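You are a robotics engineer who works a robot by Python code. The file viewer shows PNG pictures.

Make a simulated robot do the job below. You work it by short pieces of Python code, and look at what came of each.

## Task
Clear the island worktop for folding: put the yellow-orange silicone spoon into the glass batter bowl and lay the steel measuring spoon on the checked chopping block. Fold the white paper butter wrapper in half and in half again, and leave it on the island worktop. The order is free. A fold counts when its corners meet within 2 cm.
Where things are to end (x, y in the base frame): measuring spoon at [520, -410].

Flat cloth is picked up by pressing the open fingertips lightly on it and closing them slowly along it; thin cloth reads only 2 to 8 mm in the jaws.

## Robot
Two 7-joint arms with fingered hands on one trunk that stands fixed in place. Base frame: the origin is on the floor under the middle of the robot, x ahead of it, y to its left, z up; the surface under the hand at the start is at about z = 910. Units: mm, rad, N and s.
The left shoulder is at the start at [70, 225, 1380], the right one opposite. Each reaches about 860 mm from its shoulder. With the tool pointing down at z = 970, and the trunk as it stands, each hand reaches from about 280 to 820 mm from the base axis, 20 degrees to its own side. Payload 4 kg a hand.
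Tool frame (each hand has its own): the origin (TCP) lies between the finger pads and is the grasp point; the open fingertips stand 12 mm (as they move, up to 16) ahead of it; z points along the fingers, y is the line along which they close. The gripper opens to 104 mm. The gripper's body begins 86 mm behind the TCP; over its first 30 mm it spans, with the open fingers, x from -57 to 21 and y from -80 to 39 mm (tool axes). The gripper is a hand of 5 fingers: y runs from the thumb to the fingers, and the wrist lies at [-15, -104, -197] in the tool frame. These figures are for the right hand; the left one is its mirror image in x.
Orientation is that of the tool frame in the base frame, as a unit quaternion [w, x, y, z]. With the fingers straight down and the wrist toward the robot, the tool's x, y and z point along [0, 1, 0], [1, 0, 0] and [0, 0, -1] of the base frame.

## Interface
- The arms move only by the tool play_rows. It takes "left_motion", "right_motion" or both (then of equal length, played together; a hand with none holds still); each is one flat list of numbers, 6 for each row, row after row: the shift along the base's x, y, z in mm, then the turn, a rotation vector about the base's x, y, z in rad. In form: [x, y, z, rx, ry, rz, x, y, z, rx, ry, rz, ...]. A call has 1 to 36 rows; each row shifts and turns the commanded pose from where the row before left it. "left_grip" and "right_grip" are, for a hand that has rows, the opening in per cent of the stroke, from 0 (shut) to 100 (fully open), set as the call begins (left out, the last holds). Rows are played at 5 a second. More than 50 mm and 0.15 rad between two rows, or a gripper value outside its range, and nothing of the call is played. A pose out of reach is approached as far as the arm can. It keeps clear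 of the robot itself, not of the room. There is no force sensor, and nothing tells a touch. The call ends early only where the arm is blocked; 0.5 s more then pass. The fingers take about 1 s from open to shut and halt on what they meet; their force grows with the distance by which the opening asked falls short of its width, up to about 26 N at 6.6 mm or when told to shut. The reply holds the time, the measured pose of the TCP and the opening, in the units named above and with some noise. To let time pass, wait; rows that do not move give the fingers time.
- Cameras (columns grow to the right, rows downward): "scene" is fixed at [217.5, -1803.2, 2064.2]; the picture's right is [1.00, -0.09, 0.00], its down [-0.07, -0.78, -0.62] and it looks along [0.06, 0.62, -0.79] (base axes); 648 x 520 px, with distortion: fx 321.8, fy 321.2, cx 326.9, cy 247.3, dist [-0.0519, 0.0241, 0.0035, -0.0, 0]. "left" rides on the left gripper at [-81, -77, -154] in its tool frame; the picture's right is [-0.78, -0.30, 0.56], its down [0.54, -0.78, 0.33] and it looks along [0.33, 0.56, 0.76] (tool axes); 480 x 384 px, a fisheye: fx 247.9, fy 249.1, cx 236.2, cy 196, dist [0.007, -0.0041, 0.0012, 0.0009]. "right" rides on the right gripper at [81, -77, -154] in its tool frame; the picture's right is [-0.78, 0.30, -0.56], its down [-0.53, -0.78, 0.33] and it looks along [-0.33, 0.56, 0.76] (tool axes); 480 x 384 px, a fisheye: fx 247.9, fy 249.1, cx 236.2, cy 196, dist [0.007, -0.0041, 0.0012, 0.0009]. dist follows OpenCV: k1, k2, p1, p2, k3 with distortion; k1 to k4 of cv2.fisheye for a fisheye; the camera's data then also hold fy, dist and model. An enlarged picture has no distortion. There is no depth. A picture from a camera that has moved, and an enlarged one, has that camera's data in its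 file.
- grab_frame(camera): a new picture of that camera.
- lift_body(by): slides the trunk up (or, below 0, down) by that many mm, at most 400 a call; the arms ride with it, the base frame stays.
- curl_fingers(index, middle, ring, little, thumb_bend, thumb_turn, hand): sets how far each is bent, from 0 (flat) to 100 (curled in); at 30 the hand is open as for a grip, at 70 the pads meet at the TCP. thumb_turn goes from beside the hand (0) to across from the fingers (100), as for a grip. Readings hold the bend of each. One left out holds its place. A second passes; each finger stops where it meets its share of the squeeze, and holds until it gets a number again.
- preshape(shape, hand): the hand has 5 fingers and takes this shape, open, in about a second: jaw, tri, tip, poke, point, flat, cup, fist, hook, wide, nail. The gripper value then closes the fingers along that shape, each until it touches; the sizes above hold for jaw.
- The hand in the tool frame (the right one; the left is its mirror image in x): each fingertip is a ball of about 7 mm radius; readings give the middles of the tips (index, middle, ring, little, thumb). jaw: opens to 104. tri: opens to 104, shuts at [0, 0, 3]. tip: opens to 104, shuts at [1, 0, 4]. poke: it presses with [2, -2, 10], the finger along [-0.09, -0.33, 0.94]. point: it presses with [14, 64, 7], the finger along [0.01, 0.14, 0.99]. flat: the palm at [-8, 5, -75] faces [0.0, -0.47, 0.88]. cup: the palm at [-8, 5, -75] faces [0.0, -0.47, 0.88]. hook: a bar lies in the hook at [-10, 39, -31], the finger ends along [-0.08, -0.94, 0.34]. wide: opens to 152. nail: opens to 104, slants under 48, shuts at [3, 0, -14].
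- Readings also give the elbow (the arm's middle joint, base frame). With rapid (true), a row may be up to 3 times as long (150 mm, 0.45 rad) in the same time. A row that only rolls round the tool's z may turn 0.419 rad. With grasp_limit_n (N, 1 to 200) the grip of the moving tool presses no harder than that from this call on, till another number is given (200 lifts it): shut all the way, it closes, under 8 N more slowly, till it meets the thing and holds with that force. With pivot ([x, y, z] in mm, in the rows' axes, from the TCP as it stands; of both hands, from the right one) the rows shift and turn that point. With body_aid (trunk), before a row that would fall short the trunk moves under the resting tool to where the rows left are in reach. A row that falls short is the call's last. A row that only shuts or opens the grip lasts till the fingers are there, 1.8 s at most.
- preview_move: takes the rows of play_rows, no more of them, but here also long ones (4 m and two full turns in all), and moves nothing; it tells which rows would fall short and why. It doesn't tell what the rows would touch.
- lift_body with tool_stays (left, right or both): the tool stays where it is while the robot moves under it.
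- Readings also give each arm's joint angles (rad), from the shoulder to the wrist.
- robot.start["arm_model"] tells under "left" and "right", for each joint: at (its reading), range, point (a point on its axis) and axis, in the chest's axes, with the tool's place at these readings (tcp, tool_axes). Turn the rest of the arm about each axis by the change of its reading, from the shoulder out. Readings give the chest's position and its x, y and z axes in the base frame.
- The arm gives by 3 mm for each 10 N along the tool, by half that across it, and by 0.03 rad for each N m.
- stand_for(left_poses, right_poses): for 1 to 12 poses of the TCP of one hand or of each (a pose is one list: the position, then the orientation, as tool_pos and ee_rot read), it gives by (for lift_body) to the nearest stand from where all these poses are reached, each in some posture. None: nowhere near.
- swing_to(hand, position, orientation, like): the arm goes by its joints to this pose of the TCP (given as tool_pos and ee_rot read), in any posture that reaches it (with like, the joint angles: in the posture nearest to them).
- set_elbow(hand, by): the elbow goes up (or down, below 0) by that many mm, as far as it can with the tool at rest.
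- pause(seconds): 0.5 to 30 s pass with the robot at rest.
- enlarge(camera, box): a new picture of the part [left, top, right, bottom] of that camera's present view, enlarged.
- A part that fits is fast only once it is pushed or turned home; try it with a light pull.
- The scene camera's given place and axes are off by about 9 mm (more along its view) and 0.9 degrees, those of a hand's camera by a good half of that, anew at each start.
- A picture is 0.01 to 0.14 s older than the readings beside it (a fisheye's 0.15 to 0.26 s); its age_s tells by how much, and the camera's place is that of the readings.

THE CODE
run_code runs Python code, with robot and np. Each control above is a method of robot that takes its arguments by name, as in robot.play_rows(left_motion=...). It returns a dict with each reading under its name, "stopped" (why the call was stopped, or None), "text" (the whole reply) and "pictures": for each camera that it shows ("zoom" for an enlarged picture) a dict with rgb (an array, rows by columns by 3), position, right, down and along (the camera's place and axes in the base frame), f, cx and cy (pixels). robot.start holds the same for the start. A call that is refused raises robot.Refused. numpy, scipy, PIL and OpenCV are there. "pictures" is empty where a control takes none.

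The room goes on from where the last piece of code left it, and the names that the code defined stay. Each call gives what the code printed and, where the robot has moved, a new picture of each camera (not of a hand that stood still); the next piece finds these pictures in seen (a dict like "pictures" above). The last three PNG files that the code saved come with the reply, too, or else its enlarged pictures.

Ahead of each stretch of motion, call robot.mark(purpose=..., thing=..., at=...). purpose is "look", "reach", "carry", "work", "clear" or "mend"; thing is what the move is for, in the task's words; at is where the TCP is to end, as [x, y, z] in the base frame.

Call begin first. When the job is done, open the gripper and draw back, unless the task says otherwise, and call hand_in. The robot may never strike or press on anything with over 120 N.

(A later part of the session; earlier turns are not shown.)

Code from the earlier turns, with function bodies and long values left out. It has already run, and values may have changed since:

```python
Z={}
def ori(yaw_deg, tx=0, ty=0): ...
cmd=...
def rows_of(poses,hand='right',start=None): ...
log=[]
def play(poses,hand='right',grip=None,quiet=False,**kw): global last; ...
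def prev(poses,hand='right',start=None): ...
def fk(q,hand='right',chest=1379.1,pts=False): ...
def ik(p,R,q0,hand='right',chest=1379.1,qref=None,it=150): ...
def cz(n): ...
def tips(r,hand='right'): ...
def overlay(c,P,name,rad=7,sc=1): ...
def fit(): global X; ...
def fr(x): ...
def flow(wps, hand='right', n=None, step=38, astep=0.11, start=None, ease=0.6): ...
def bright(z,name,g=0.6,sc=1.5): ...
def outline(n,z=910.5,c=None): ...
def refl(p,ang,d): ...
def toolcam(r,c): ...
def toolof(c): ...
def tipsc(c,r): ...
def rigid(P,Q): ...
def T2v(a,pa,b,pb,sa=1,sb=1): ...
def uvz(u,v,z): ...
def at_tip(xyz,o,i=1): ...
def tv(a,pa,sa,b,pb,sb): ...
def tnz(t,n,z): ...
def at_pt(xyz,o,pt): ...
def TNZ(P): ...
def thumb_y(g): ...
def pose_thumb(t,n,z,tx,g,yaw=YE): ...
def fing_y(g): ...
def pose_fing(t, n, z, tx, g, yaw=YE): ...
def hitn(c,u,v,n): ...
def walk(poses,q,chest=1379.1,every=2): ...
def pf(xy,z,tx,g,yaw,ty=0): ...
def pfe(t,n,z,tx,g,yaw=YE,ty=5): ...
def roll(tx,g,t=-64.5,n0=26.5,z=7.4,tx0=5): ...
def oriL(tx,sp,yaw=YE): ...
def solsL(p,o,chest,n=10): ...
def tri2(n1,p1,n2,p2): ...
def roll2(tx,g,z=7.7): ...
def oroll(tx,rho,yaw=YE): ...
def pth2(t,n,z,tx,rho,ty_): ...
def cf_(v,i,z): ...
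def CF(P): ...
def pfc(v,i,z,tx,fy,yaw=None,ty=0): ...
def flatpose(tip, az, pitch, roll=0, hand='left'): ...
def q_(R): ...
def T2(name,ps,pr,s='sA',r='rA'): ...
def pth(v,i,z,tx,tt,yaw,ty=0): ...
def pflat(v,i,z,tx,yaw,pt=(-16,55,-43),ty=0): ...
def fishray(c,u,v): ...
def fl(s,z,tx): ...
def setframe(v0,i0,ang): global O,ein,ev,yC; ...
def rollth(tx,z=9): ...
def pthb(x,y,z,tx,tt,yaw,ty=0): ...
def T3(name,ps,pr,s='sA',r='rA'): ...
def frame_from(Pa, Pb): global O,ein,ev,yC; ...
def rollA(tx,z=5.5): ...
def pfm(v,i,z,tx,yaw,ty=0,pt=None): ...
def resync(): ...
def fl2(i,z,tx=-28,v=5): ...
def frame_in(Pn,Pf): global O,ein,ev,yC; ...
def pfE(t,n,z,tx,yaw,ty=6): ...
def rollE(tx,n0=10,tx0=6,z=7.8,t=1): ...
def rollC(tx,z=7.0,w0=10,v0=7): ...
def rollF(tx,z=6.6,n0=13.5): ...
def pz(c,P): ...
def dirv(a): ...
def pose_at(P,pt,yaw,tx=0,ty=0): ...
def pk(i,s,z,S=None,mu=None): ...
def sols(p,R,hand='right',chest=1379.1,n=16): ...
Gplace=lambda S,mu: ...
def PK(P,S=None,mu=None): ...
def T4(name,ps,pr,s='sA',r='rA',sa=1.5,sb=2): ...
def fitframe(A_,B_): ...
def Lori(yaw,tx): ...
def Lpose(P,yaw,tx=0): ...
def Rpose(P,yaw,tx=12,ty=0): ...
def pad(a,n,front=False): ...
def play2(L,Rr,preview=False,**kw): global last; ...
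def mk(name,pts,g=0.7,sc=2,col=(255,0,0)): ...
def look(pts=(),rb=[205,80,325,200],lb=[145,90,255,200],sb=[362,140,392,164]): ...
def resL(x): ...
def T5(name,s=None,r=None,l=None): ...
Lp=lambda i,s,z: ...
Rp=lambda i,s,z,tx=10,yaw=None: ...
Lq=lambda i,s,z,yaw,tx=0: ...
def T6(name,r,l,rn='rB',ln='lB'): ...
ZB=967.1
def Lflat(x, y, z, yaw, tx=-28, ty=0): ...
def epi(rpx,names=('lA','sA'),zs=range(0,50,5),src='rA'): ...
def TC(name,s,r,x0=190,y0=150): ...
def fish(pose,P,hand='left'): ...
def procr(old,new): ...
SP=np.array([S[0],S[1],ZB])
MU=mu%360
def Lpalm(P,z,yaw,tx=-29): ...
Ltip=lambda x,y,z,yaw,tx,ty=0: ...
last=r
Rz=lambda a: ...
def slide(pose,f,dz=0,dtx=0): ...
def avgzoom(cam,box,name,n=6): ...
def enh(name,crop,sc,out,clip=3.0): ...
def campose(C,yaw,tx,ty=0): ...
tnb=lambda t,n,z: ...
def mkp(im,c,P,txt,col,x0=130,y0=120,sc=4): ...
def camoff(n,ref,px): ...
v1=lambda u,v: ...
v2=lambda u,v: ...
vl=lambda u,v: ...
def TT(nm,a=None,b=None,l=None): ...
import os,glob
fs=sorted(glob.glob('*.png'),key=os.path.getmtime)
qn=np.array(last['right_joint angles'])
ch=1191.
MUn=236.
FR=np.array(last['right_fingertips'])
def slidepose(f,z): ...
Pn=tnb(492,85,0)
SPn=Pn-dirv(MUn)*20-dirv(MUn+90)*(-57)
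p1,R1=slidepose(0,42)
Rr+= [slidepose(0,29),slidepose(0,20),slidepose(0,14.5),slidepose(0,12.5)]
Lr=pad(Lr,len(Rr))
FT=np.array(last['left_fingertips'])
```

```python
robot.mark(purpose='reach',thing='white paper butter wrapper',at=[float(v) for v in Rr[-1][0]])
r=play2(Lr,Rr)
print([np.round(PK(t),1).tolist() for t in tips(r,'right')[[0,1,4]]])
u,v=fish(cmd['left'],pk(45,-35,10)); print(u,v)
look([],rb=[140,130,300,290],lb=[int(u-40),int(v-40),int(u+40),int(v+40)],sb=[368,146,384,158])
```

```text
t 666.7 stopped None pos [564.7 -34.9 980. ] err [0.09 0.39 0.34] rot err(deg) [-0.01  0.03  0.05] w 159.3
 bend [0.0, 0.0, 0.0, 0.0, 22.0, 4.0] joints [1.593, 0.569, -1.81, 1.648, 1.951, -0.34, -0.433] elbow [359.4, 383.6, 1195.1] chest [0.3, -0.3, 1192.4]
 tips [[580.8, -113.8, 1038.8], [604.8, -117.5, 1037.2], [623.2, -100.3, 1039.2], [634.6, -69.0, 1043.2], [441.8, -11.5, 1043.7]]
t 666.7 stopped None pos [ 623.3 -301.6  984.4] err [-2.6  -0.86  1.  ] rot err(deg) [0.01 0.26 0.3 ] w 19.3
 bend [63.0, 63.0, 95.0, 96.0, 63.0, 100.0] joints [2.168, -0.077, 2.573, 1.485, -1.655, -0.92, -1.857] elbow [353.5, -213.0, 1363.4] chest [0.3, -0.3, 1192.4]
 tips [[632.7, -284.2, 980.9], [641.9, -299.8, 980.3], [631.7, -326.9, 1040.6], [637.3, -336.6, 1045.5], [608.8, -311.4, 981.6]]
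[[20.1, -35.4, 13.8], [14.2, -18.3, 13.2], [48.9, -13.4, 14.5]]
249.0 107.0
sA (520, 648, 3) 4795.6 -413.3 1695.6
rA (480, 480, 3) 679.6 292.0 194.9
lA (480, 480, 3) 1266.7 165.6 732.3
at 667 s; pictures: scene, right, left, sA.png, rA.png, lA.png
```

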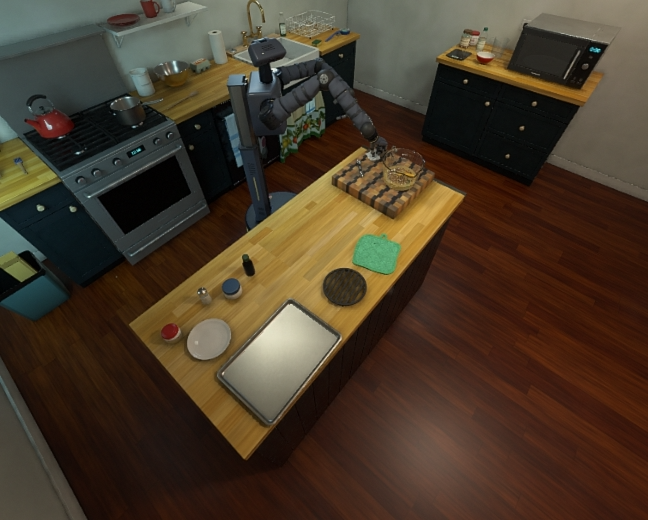

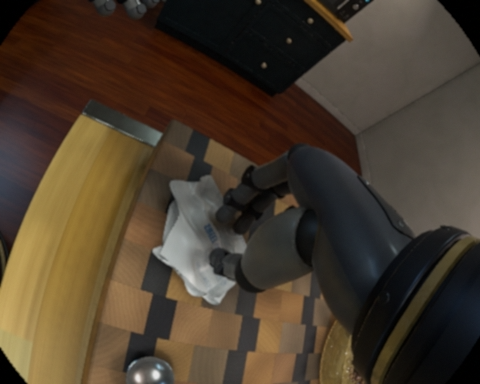

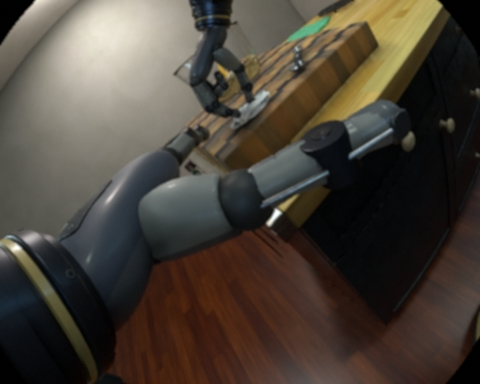

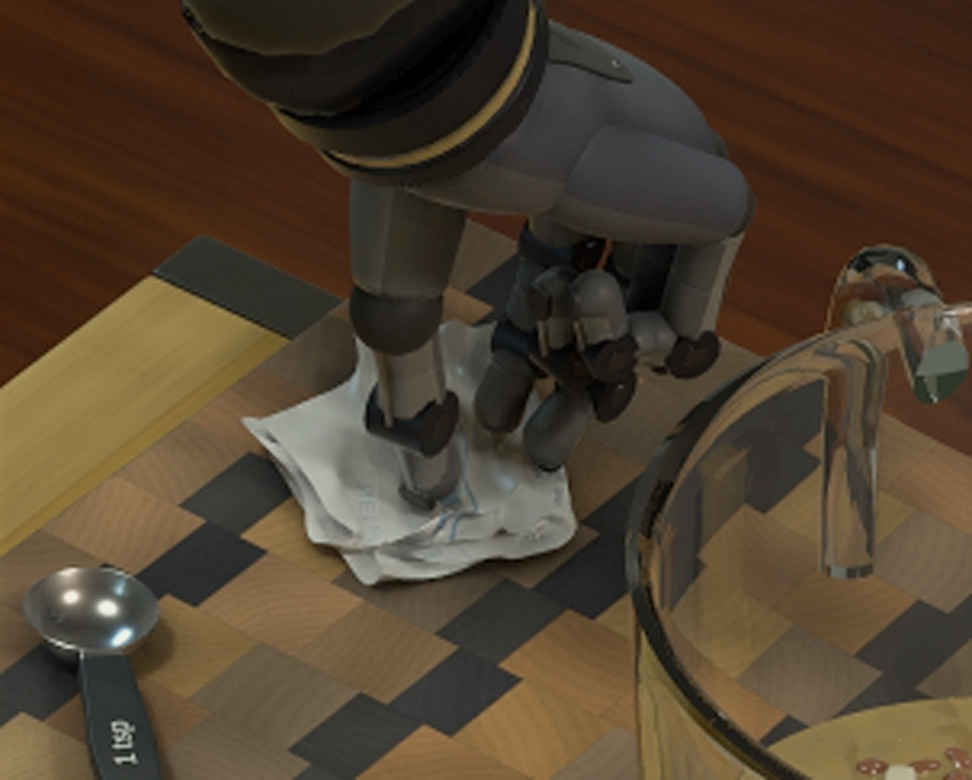

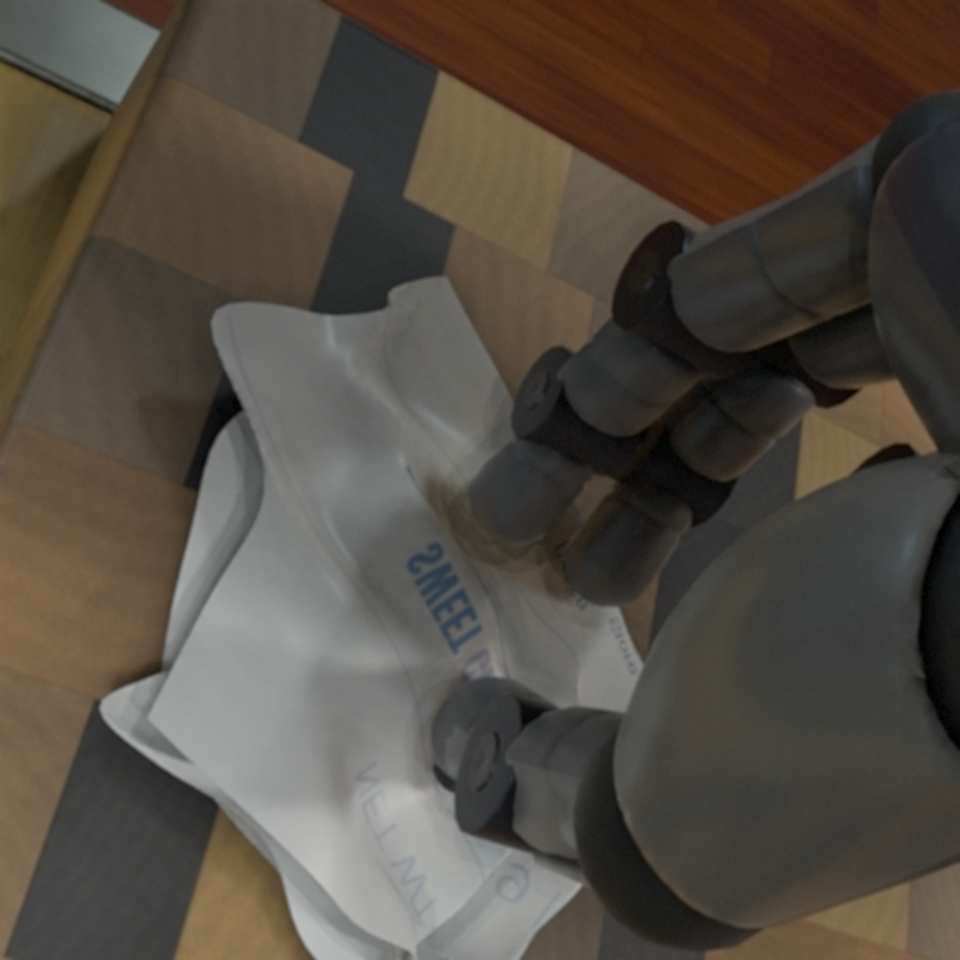

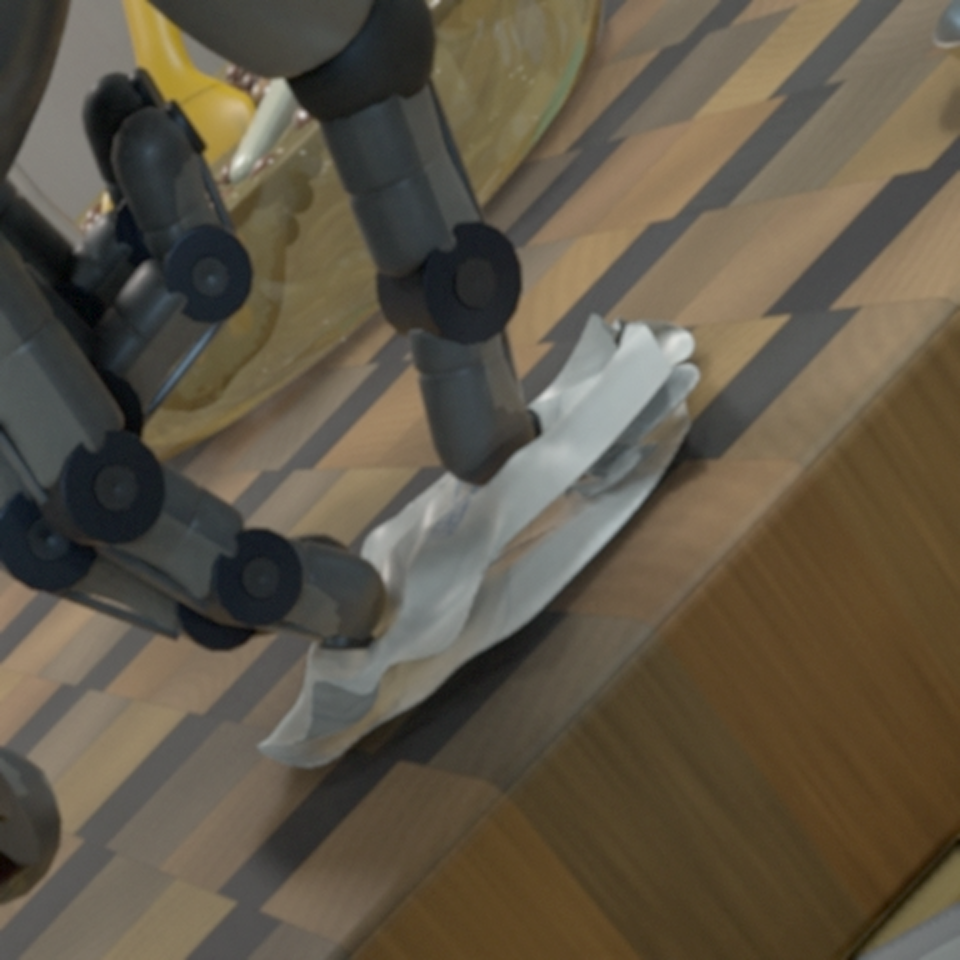

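```python
fs=[0,0.05,0.16,0.31,0.48,0.65,0.81,0.93,1.0]
W=[slidepose(f,11.3) for f in fs]
robot.mark(purpose='carry',thing='white paper butter wrapper',at=[float(v) for v in W[-1][0]])
r=play(W,'right')
print([np.round(PK(t,SPn,MUn),1).tolist() for t in tips(r,'right')[[0,1,4]]])
u,v=fish(cmd['left'],pk(45,-35,10,SPn,MUn)); print(u,v)
look([pk(77.8,-42.7,2,SPn,MUn),pk(9,-73,10,SPn,MUn),pk(73,13,3,SPn,MUn)],rb=[140,130,300,320],lb=[int(u-40),int(v-40),int(u+40),int(v+40)],sb=[366,146,382,158])
```

```text
t 669.3 stopped None pos [ 580.9 -283.8  984.2] err [-2.94  0.52  2.  ] rot err(deg) [0.02 0.23 0.35] w 19.6
 bend [63.0, 62.0, 95.0, 96.0, 62.0, 100.0] joints [2.091, -0.024, 2.546, 1.309, -1.936, -1.365, -2.302] elbow [368.3, -226.1, 1340.4] chest [0.9, 2.2, 1191.4]
 tips [[575.3, -264.8, 980.7], [592.0, -269.2, 980.5], [604.7, -296.1, 1040.3], [615.5, -299.0, 1045.3], [577.8, -301.5, 980.9]]
[[18.6, -38.5, 13.6], [12.9, -22.2, 13.4], [47.7, -15.9, 13.8]]
272.0 94.0
sA (520, 648, 3) 4795.6 -383.1 1695.6
rA (480, 480, 3) 557.9 284.6 159.2
lA (480, 480, 3) 1171.7 42.5 777.4
at 669 s; pictures: scene, right, sA.png, rA.png, lA.png
```

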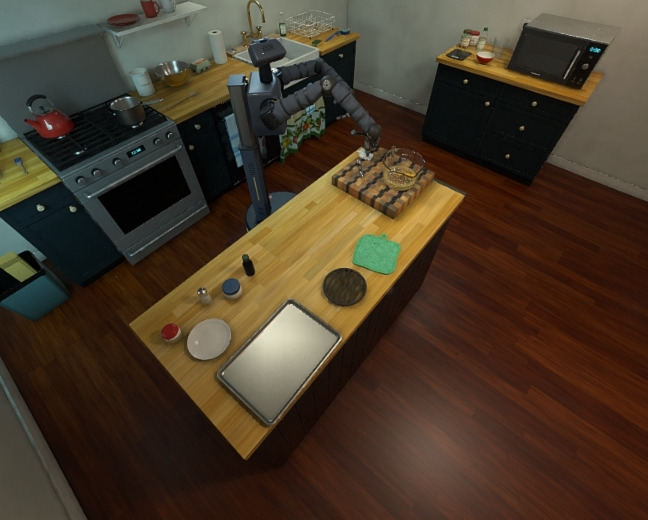

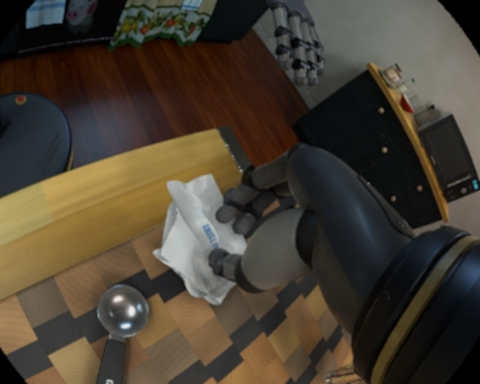

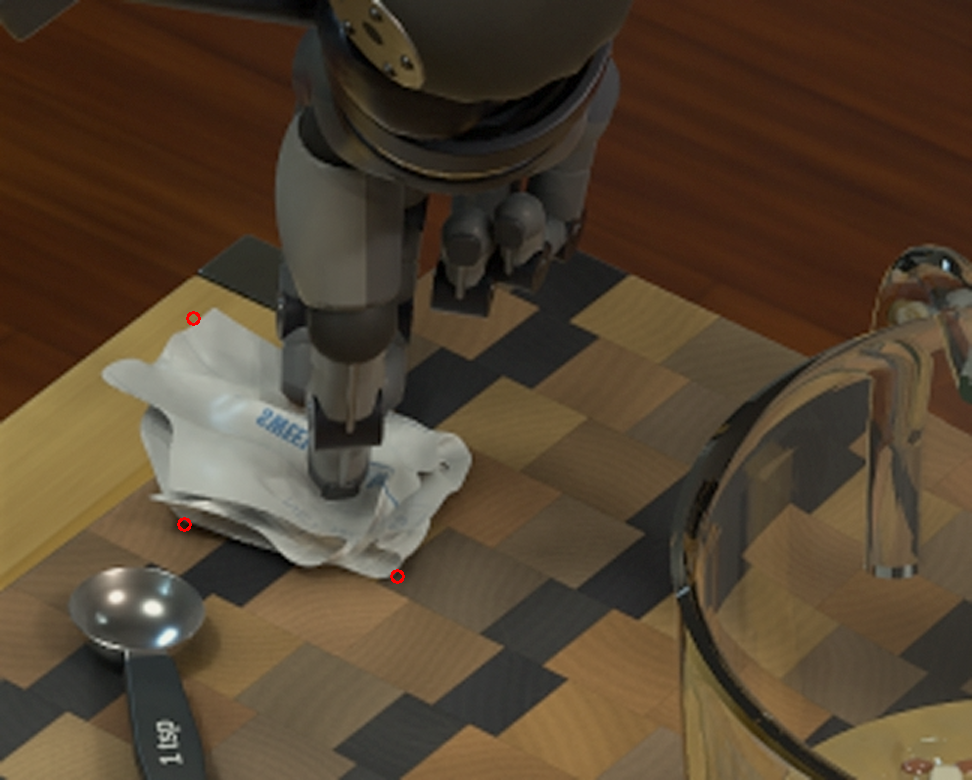

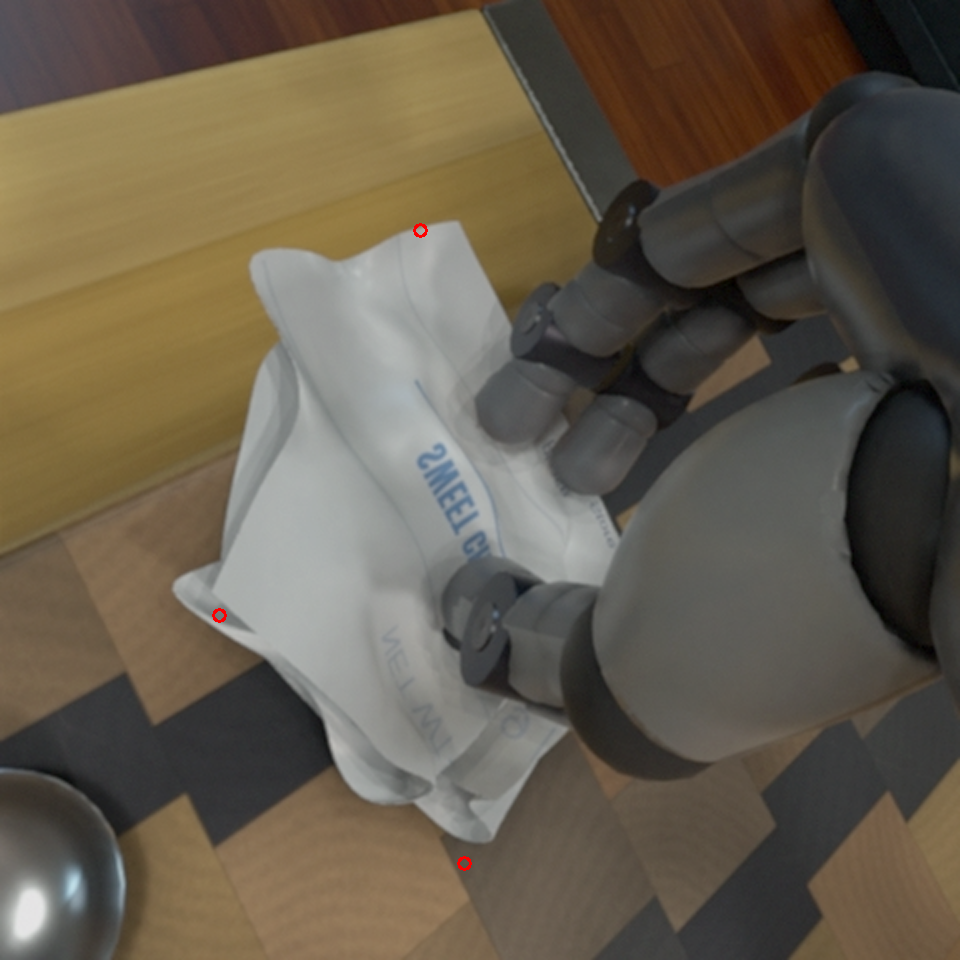

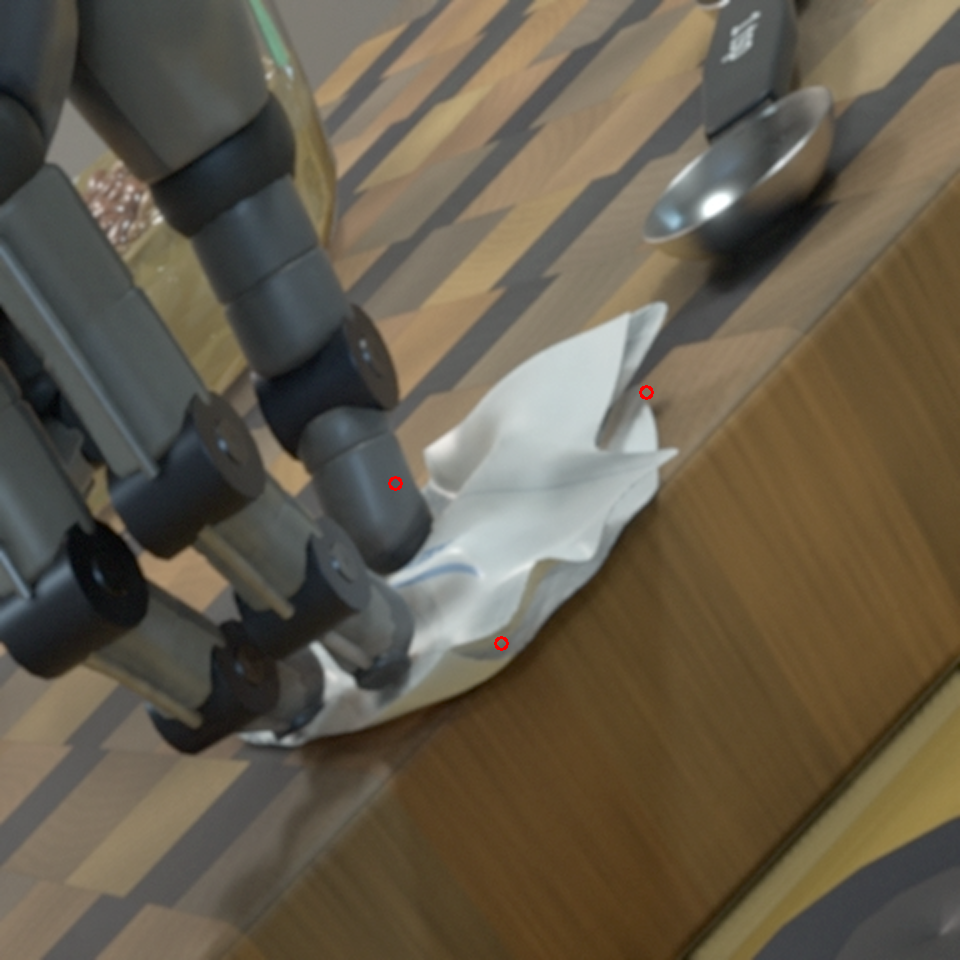

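```python
SP=SPn-3*dirv(MUn)-3*dirv(MUn+90); MU=MUn
Rk=ori(10,-52); fw=dirv(10)
Pk=pk(22,-54,7); print('pinch pt tn',np.round(TNZ(Pk),1))
Tk=Pk-Rk.apply([0,0,3.3])
p0,Ra=cmd['right']
W1=[(p0+[0,0,4],Ra),(p0+[0,0,12],Ra)]+flow([(p0+[-5,0,36],ori(72,-4)),(np.array([545,-275,ZB+68]),ori(38,-26)),(Tk-52*fw+[0,0,36],ori(12,-47)),(Tk-50*fw+[0,0,5],ori(10,-50))],'right',step=28,astep=0.125,start=(p0+[0,0,12],Ra))
print(len(W1))
for p,R in W1: print([np.round(PK(p+R.apply(t))).astype(int).tolist() for t in [(0,-30,3),(0,-50,-30),(8.5,30,4),(-8.5,30,4),(-25,-7,-56)]],np.round(TNZ(p+R.apply((0,-30,3)))[:2]))
W2=[(Tk-a*fw+[0,0,b],Rk) for a,b in [(42,4),(28,3),(14,2),(4,1),(0,0)]]
r=prev(W1+W2)
```

```text
pinch pt tn [493.   84.8  64.6]
18
[[61, -6, 16], [79, 2, 49], [9, -37, 15], [2, -21, 15], [30, 8, 75]] [464. 139.]
[[61, -6, 24], [79, 2, 57], [9, -37, 23], [2, -21, 23], [30, 8, 83]] [464. 139.]
[[62, -9, 34], [82, -2, 67], [9, -37, 35], [3, -21, 35], [33, 7, 94]] [462. 137.]
[[64, -13, 45], [85, -6, 77], [9, -38, 48], [4, -22, 48], [38, 6, 106]] [460. 134.]
[[66, -18, 48], [89, -13, 79], [10, -39, 54], [6, -23, 54], [45, 2, 110]] [457. 129.]
[[68, -24, 51], [93, -21, 80], [10, -41, 59], [8, -24, 60], [52, -2, 113]] [454. 123.]
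[[69, -31, 53], [96, -31, 80], [11, -43, 65], [10, -26, 65], [59, -9, 116]] [451. 116.]
[[70, -40, 54], [99, -42, 80], [12, -46, 69], [13, -29, 70], [66, -16, 117]] [448. 108.]
[[71, -49, 54], [101, -54, 78], [14, -49, 73], [16, -32, 74], [74, -26, 118]] [446.  99.]
[[71, -58, 53], [102, -67, 75], [16, -52, 76], [20, -36, 77], [81, -36, 116]] [444.  90.]
[[72, -68, 51], [103, -80, 70], [19, -57, 78], [25, -41, 79], [88, -48, 114]] [441.  81.]
[[73, -80, 47], [104, -95, 64], [24, -65, 78], [31, -50, 79], [95, -64, 109]] [438.  70.]
[[75, -91, 41], [105, -110, 55], [29, -73, 76], [38, -59, 77], [102, -80, 102]] [434.  59.]
[[75, -100, 34], [104, -122, 46], [33, -80, 73], [43, -66, 73], [107, -93, 94]] [432.  50.]
[[74, -105, 27], [102, -129, 36], [36, -83, 68], [47, -70, 68], [109, -103, 85]] [432.  45.]
[[73, -106, 19], [100, -132, 26], [37, -83, 62], [49, -71, 62], [110, -108, 75]] [433.  44.]
[[72, -105, 3], [98, -132, 9], [37, -83, 47], [49, -71, 47], [110, -108, 59]] [434.  44.]
[[70, -104, -11], [97, -131, -5], [37, -82, 34], [49, -70, 34], [109, -109, 45]] [436.  45.]
right hand would fall short: row 22, 23 (row 22: the arm would meet the robot's body; short by 5.0 mm and 0.0 rad; another posture of the arm reaches the last pose; with body_aid the robot looks for a place from which the rows are in reach)
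right fingertips at the last pose, as now bent (base frame): [[566.0, -245.0, 989.0], [569.0, -262.0, 988.0], [512.0, -290.0, 1007.0], [508.0, -303.0, 1010.0], [546.0, -258.0, 962.0]]
at 669 s; pictures: scene
```

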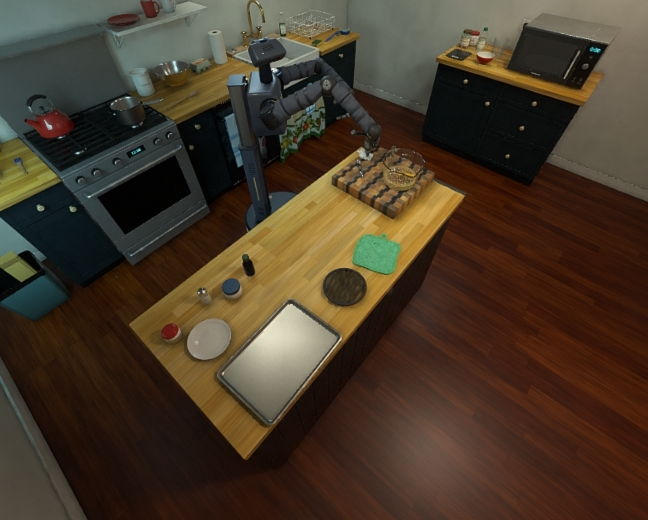

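```python
for yw,tx in [(14,-51),(17,-51),(20,-50)]:
    Rk=ori(yw,tx); fw=dirv(yw); Tk=Pk-Rk.apply([0,0,3.3])
    W1=[(p0+[0,0,4],Ra),(p0+[0,0,12],Ra)]+flow([(p0+[-5,0,32],ori(72,-4)),(np.array([548,-275,ZB+60]),ori(40,-26)),(Tk-42*fw+[0,0,36],ori(yw+2,tx+5)),(Tk-40*fw+[0,0,5],ori(yw,tx+1))],'right',step=28,astep=0.125,start=(p0+[0,0,12],Ra))
    W2=[(Tk-a*fw+[0,0,b],Rk) for a,b in [(33,4),(22,3),(11,2),(3,1),(0,0)]]
    W3=[(Tk+[0,0,25],Rk),(Tk+[0,-25,55],Rk)]
    r=robot.preview_move(right_motion=rows_of(W1+W2+W3)); print(yw,len(W1),r['text'][:200])
    if 'every row' in r['text']: break
for p,R in W1[-7:]+W2: print([np.round(PK(p+R.apply(t))).astype(int).tolist() for t in [(0,-30,3),(0,-50,-30),(8.5,30,4),(-8.5,30,4),(-25,-7,-56)]],np.round(TNZ(p+R.apply((0,-30,3)))[:2]))
```

```text
14 17 every row is in reach
right fingertips at the last pose, as now bent (base frame): [[566.0, -269.0, 1044.0], [569.0, -286.0, 1043.0], [514.0, -318.0, 1063.0], [512.0, -330.0, 1066.0], [546.0, -284.0, 
[[71, -69, 41], [102, -82, 59], [19, -58, 71], [25, -43, 71], [89, -51, 104]] [442.  79.]
[[72, -80, 37], [103, -96, 53], [23, -66, 71], [31, -50, 71], [96, -66, 99]] [439.  69.]
[[72, -89, 32], [102, -108, 45], [27, -71, 69], [36, -57, 70], [101, -79, 93]] [437.  60.]
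[[71, -94, 26], [101, -117, 37], [30, -75, 67], [40, -61, 67], [105, -89, 85]] [437.  55.]
[[69, -96, 20], [98, -120, 28], [32, -75, 63], [43, -62, 63], [106, -94, 77]] [439.  53.]
[[68, -95, 4], [96, -120, 11], [32, -75, 48], [43, -62, 48], [106, -95, 60]] [440.  53.]
[[66, -94, -11], [95, -119, -5], [31, -74, 34], [43, -61, 34], [106, -96, 45]] [442.  54.]
[[61, -89, -12], [89, -114, -7], [26, -69, 34], [38, -57, 34], [101, -91, 43]] [448.  58.]
[[53, -82, -13], [81, -107, -8], [18, -62, 33], [30, -49, 33], [93, -84, 42]] [458.  64.]
[[44, -74, -14], [73, -100, -9], [10, -55, 32], [21, -42, 32], [84, -77, 41]] [467.  69.]
[[38, -69, -15], [67, -94, -10], [4, -49, 31], [15, -37, 31], [78, -71, 40]] [474.  73.]
[[36, -67, -16], [65, -92, -11], [2, -47, 30], [13, -35, 30], [76, -69, 39]] [477.  75.]
at 669 s; pictures: scene
```

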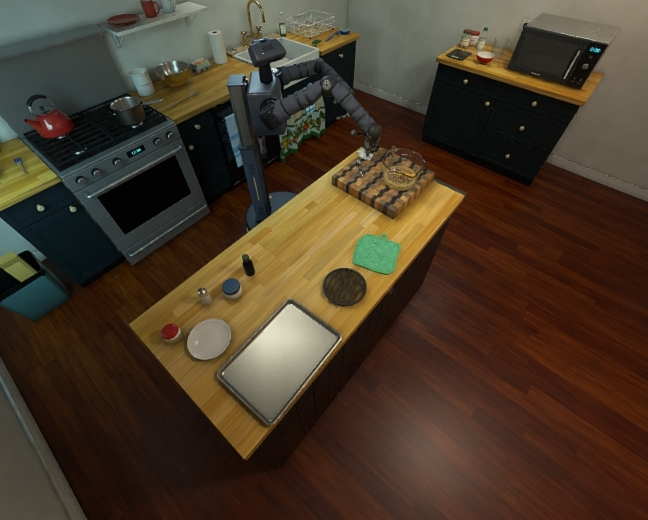

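```python
robot.mark(purpose='reach',thing='white paper butter wrapper',at=[float(v) for v in Tk])
r=play(W1[:3],'right',quiet=True)
r=play(W1[3:],'right',grip=44)
print([np.round(PK(t),1).tolist() for t in tips(r,'right')[[0,1,4]]])
u,v=fish(cmd['left'],pk(40,-50,10)); u2,v2=fish(cmd['right'],pk(40,-45,10),'right'); print(u,v,u2,v2)
look([pk(77.8,-42.7,2),pk(9,-73,12),pk(22,-54,7)],rb=[int(u2-65),int(v2-65),int(u2+65),int(v2+65)],lb=[int(u-45),int(v-45),int(u+45),int(v+45)],sb=[366,146,382,158])
```

```text
t 673.7 stopped None pos [ 515.9 -266.   983.2] err [-2.53 -0.91  2.02] rot err(deg) [0.21 0.   0.36] w 44.7
 bend [53.0, 52.0, 95.0, 96.0, 54.0, 100.0] joints [1.881, -0.236, 2.562, 2.265, -0.232, -1.972, -2.609] elbow [382.7, -159.7, 1276.5] chest [1.0, 2.0, 1191.2]
 tips [[535.5, -251.3, 1003.3], [540.7, -269.3, 1003.8], [475.9, -302.7, 1013.5], [474.5, -314.6, 1016.1], [499.0, -269.8, 958.0]]
[[32.6, -76.1, 36.2], [44.7, -61.7, 36.7], [68.4, -95.9, -9.1]]
277.0 95.0 240.0 238.0
sA (520, 648, 3) 4795.6 -383.1 1695.6
rA (480, 480, 3) 838.3 224.9 82.3
lA (480, 480, 3) 1029.2 38.6 715.0
at 674 s; pictures: scene, right, sA.png, rA.png, lA.png
```

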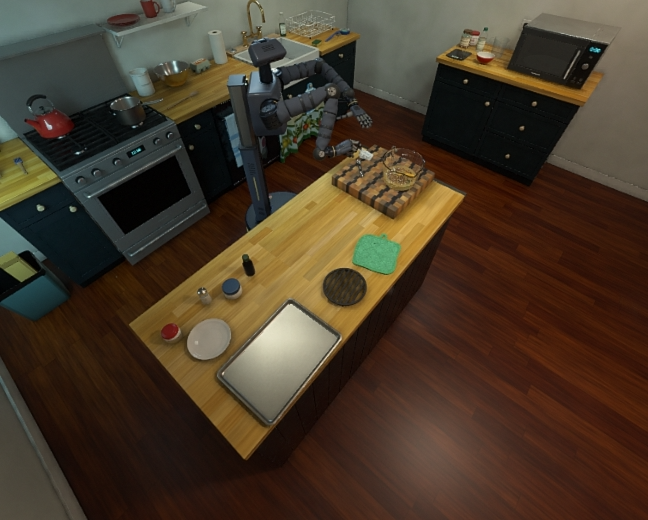

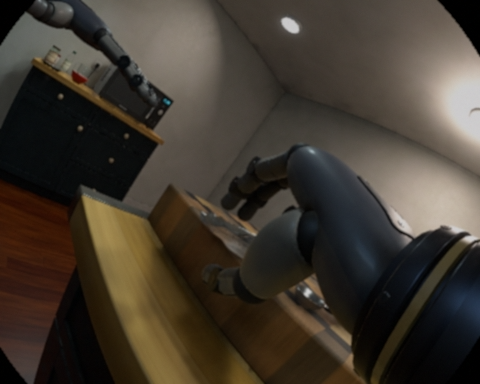

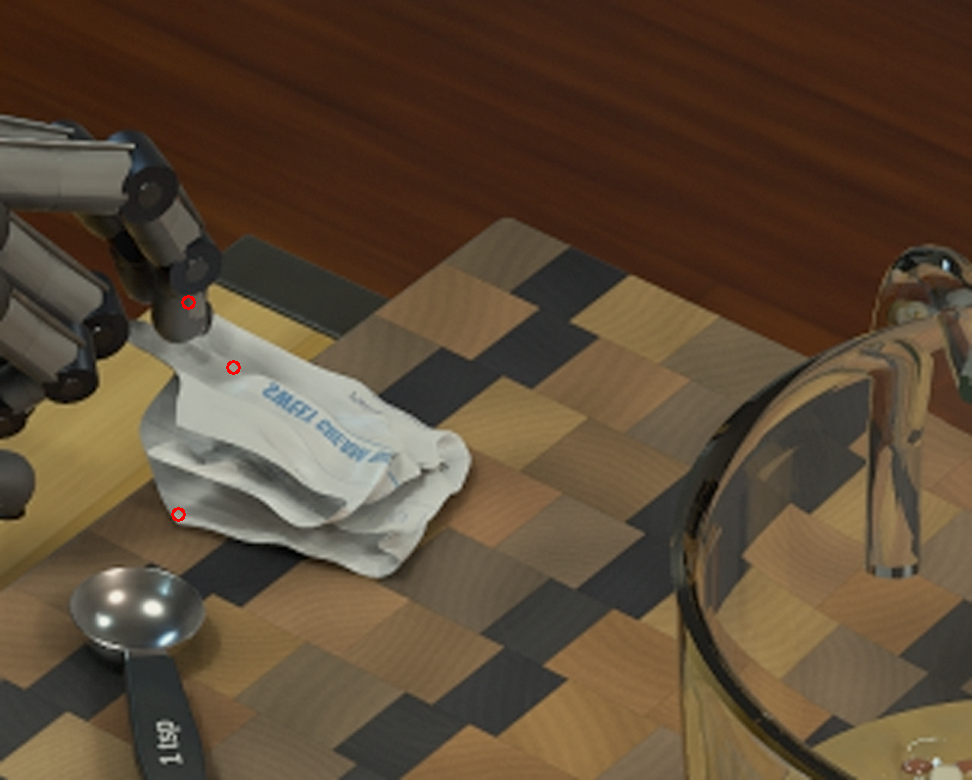

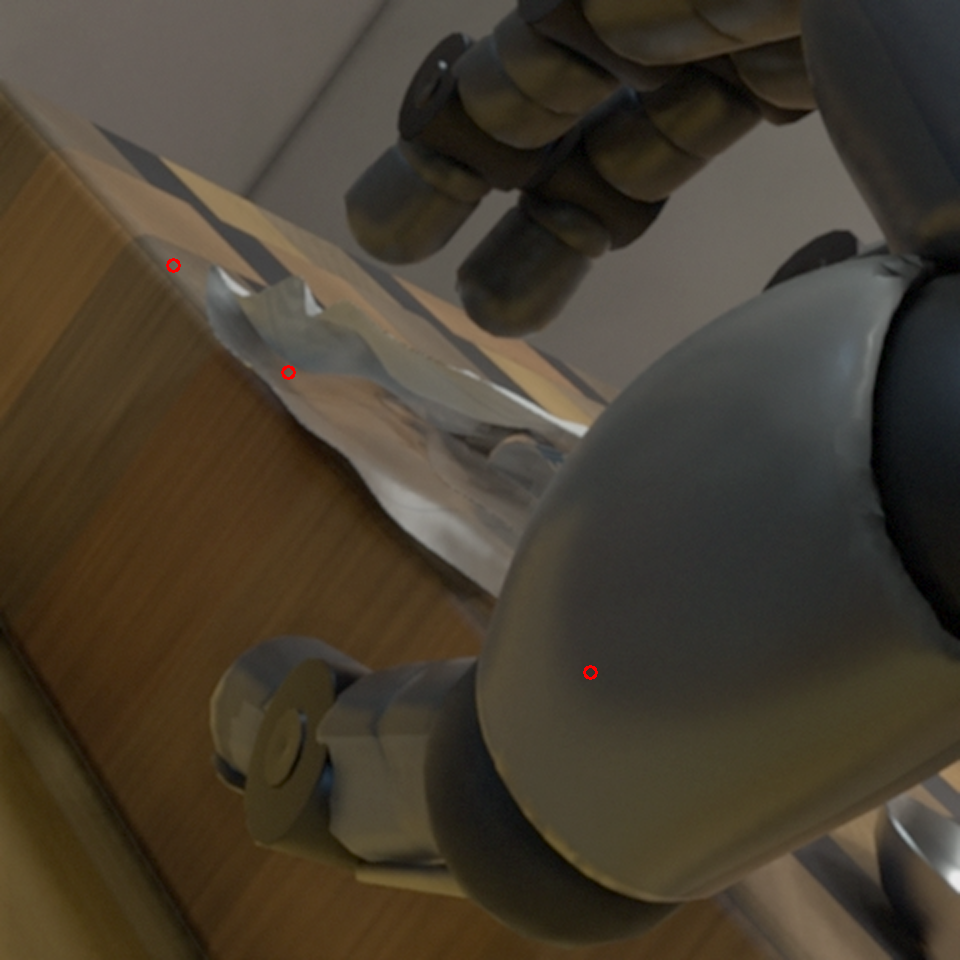

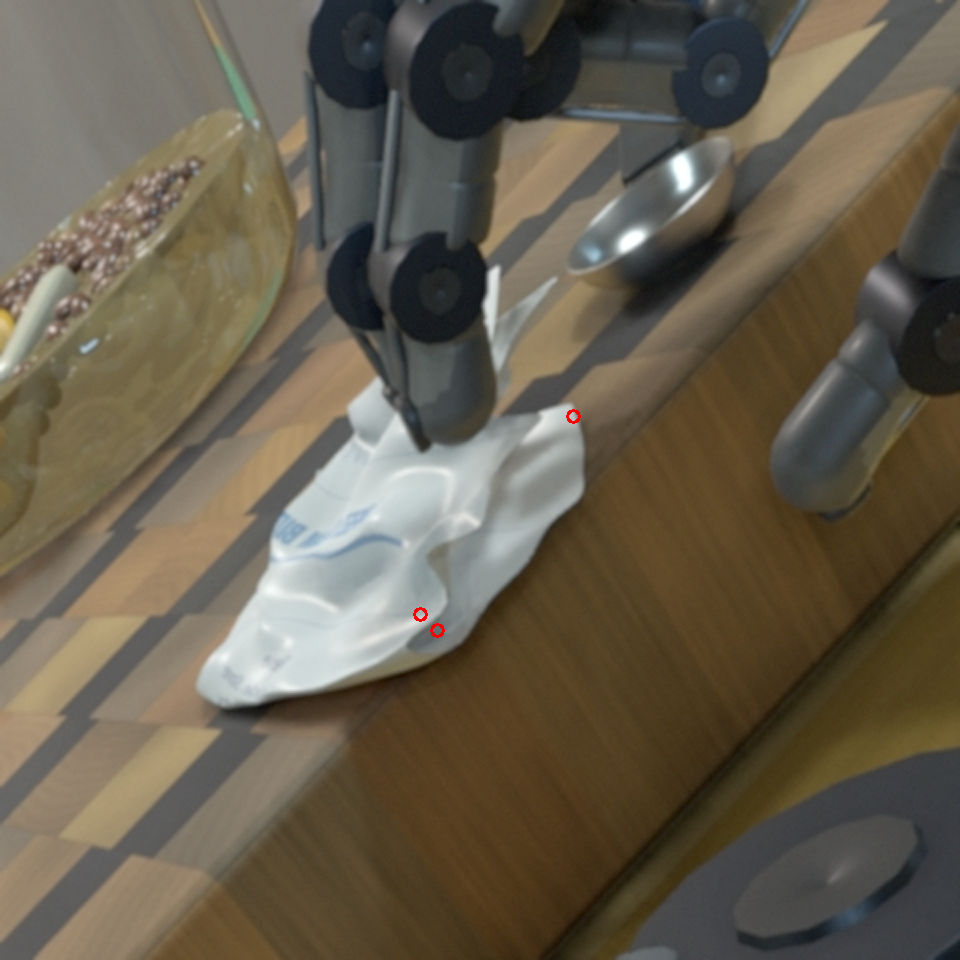

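```python
off=np.array([1.5,0.5,-1.5])
r=play([(p+off,R) for p,R in W2],'right',quiet=True)
print([np.round(PK(t),1).tolist() for t in tips(r,'right')[[0,1,4]]],np.round(TNZ(tips(r,'right')[4]),1))
u,v=fish(cmd['left'],pk(40,-50,10)); u2,v2=fish(cmd['right'],pk(22,-54,7),'right'); print(u,v,u2,v2)
look([pk(22,-54,7)],rb=[int(u2-65),int(v2-65),int(u2+65),int(v2+65)],lb=[int(u-45),int(v-45),int(u+45),int(v+45)],sb=[366,146,382,158])
```

```text
[[0.7, -48.4, 30.7], [12.8, -34.0, 31.3], [36.1, -67.7, -15.0]] [476.5  74.1  42.6]
277.0 95.0 236.0 241.0
sA (520, 648, 3) 4795.6 -383.1 1695.6
rA (480, 480, 3) 835.3 240.7 72.0
lA (480, 480, 3) 1029.2 38.6 715.0
at 675 s; pictures: scene, right, sA.png, rA.png, lA.png
```

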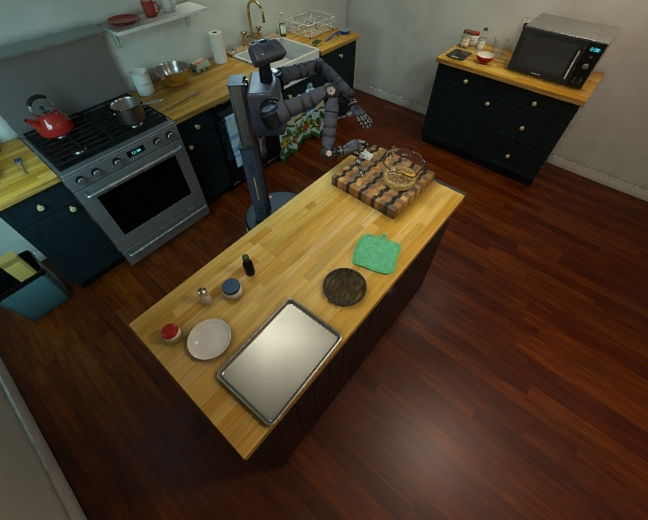

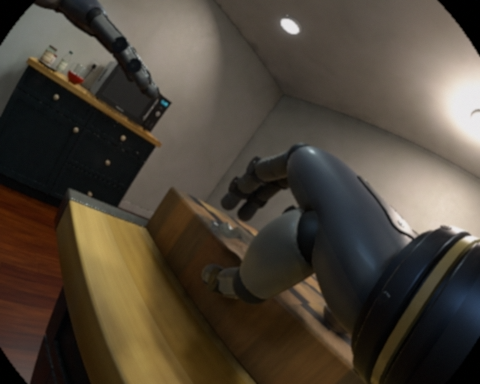

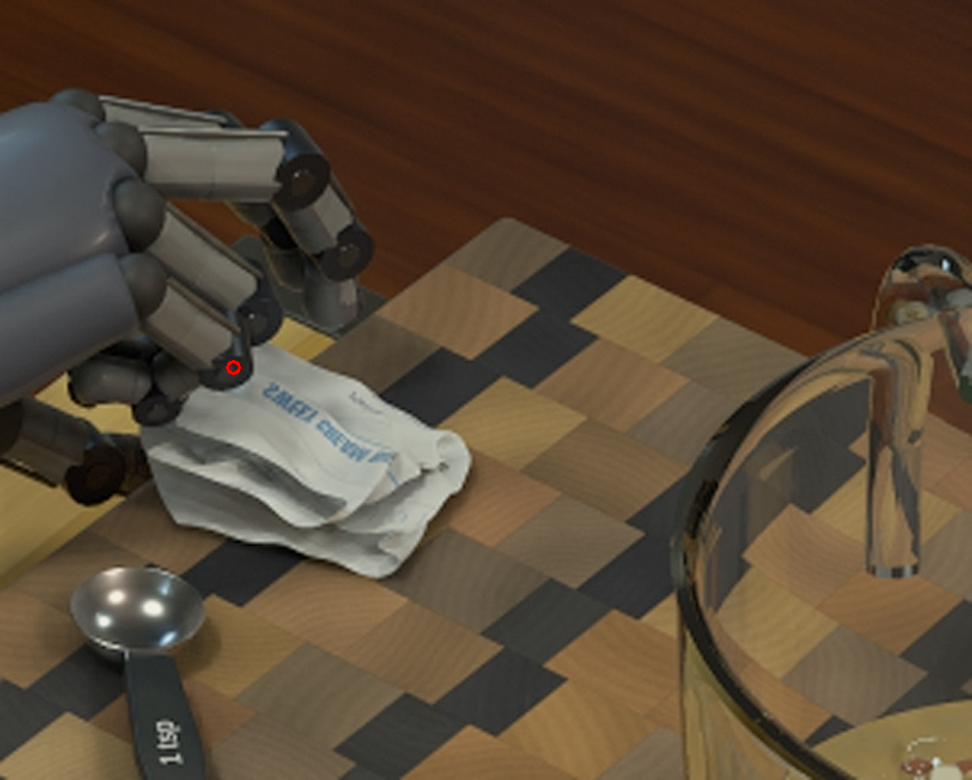

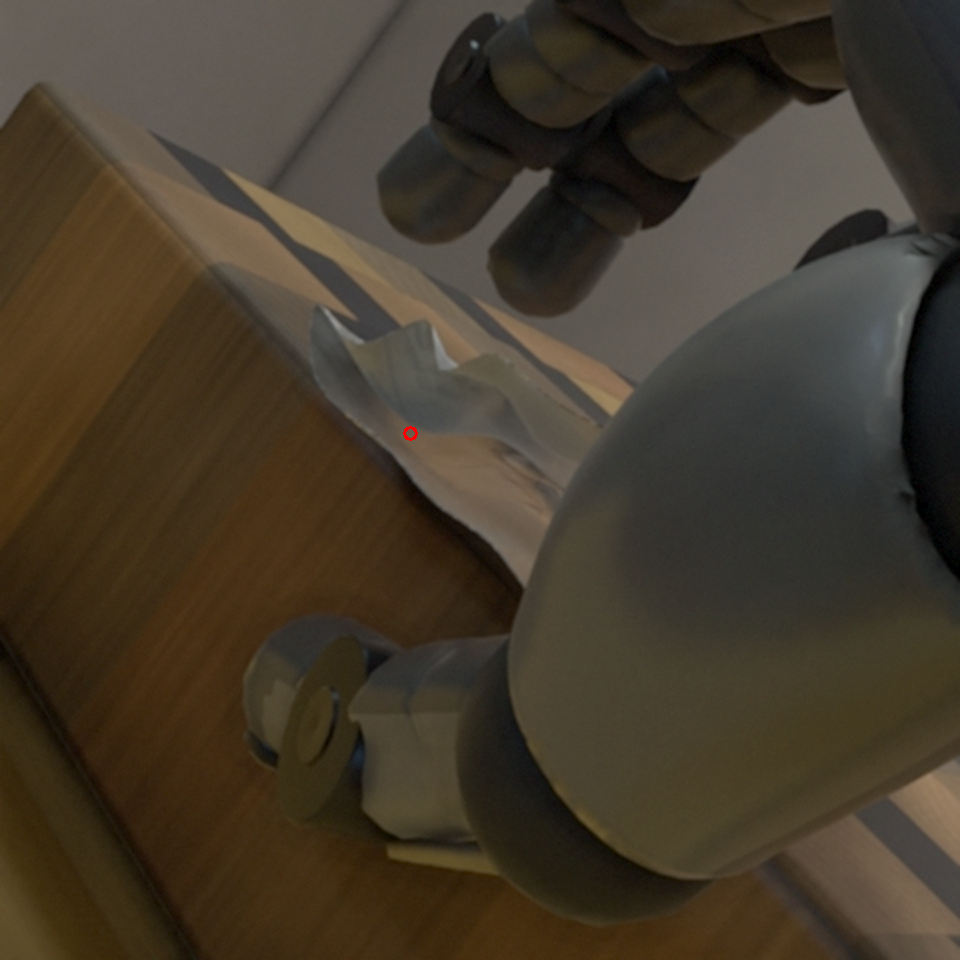

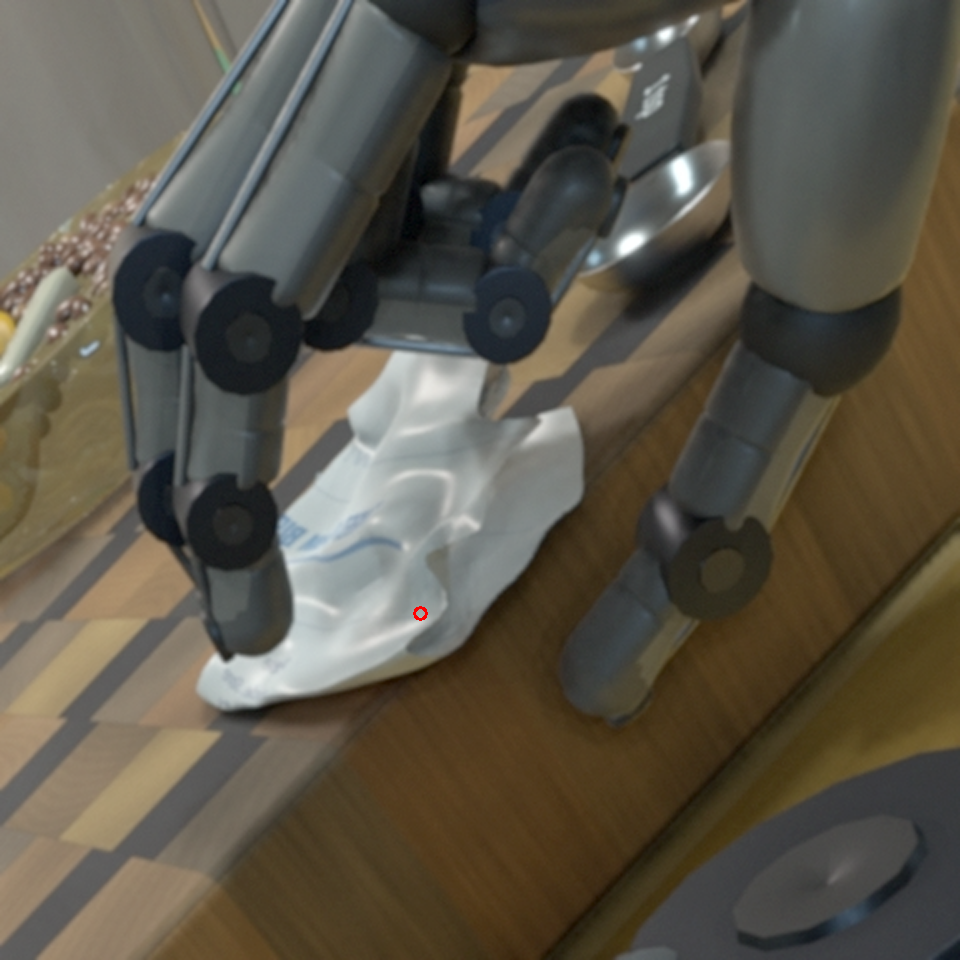

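```python
pk_=cmd['right'][0]+4*dirv(MU)
r=play([(pk_,Rk)]*2+[(pk_+[0,0,1],Rk),(pk_+[0,0,2],Rk),(pk_+[0,0,3],Rk),(pk_+[0,0,4],Rk),(pk_+[0,0,4],Rk),(pk_+[0,0,4],Rk)],'right',grip=0,grasp_limit_n=5)
print([np.round(PK(t),1).tolist() for t in tips(r,'right')[[0,1,4]]],np.round(TNZ(tips(r,'right')[4]),1))
look([],rb=[int(u2-65),int(v2-65),int(u2+65),int(v2+65)],lb=[int(u-45),int(v-45),int(u+45),int(v+45)],sb=[366,146,382,158])
```

```text
t 677.1 stopped None pos [ 553.1 -259.   981.9] err [-3.4  -0.77  3.22] rot err(deg) [-0.05  0.2   0.38] w 0.0
 bend [69.0, 70.0, 95.0, 96.0, 70.0, 100.0] joints [1.871, -0.298, 2.55, 2.161, -0.161, -1.862, -2.538] elbow [378.2, -139.6, 1269.1] chest [0.4, -0.1, 1190.8]
 tips [[558.9, -248.2, 983.2], [561.9, -266.5, 981.4], [512.7, -295.7, 1011.7], [511.3, -307.6, 1014.2], [550.4, -259.8, 972.8]]
[[17.0, -58.3, 16.1], [30.5, -45.6, 14.3], [31.3, -58.9, 5.7]] [482.9  81.8  63.3]
sA (520, 648, 3) 4795.6 -383.1 1695.6
rA (480, 480, 3) 835.3 240.7 72.0
lA (480, 480, 3) 1029.2 38.6 715.0
at 678 s; pictures: scene, right, sA.png, rA.png, lA.png
```

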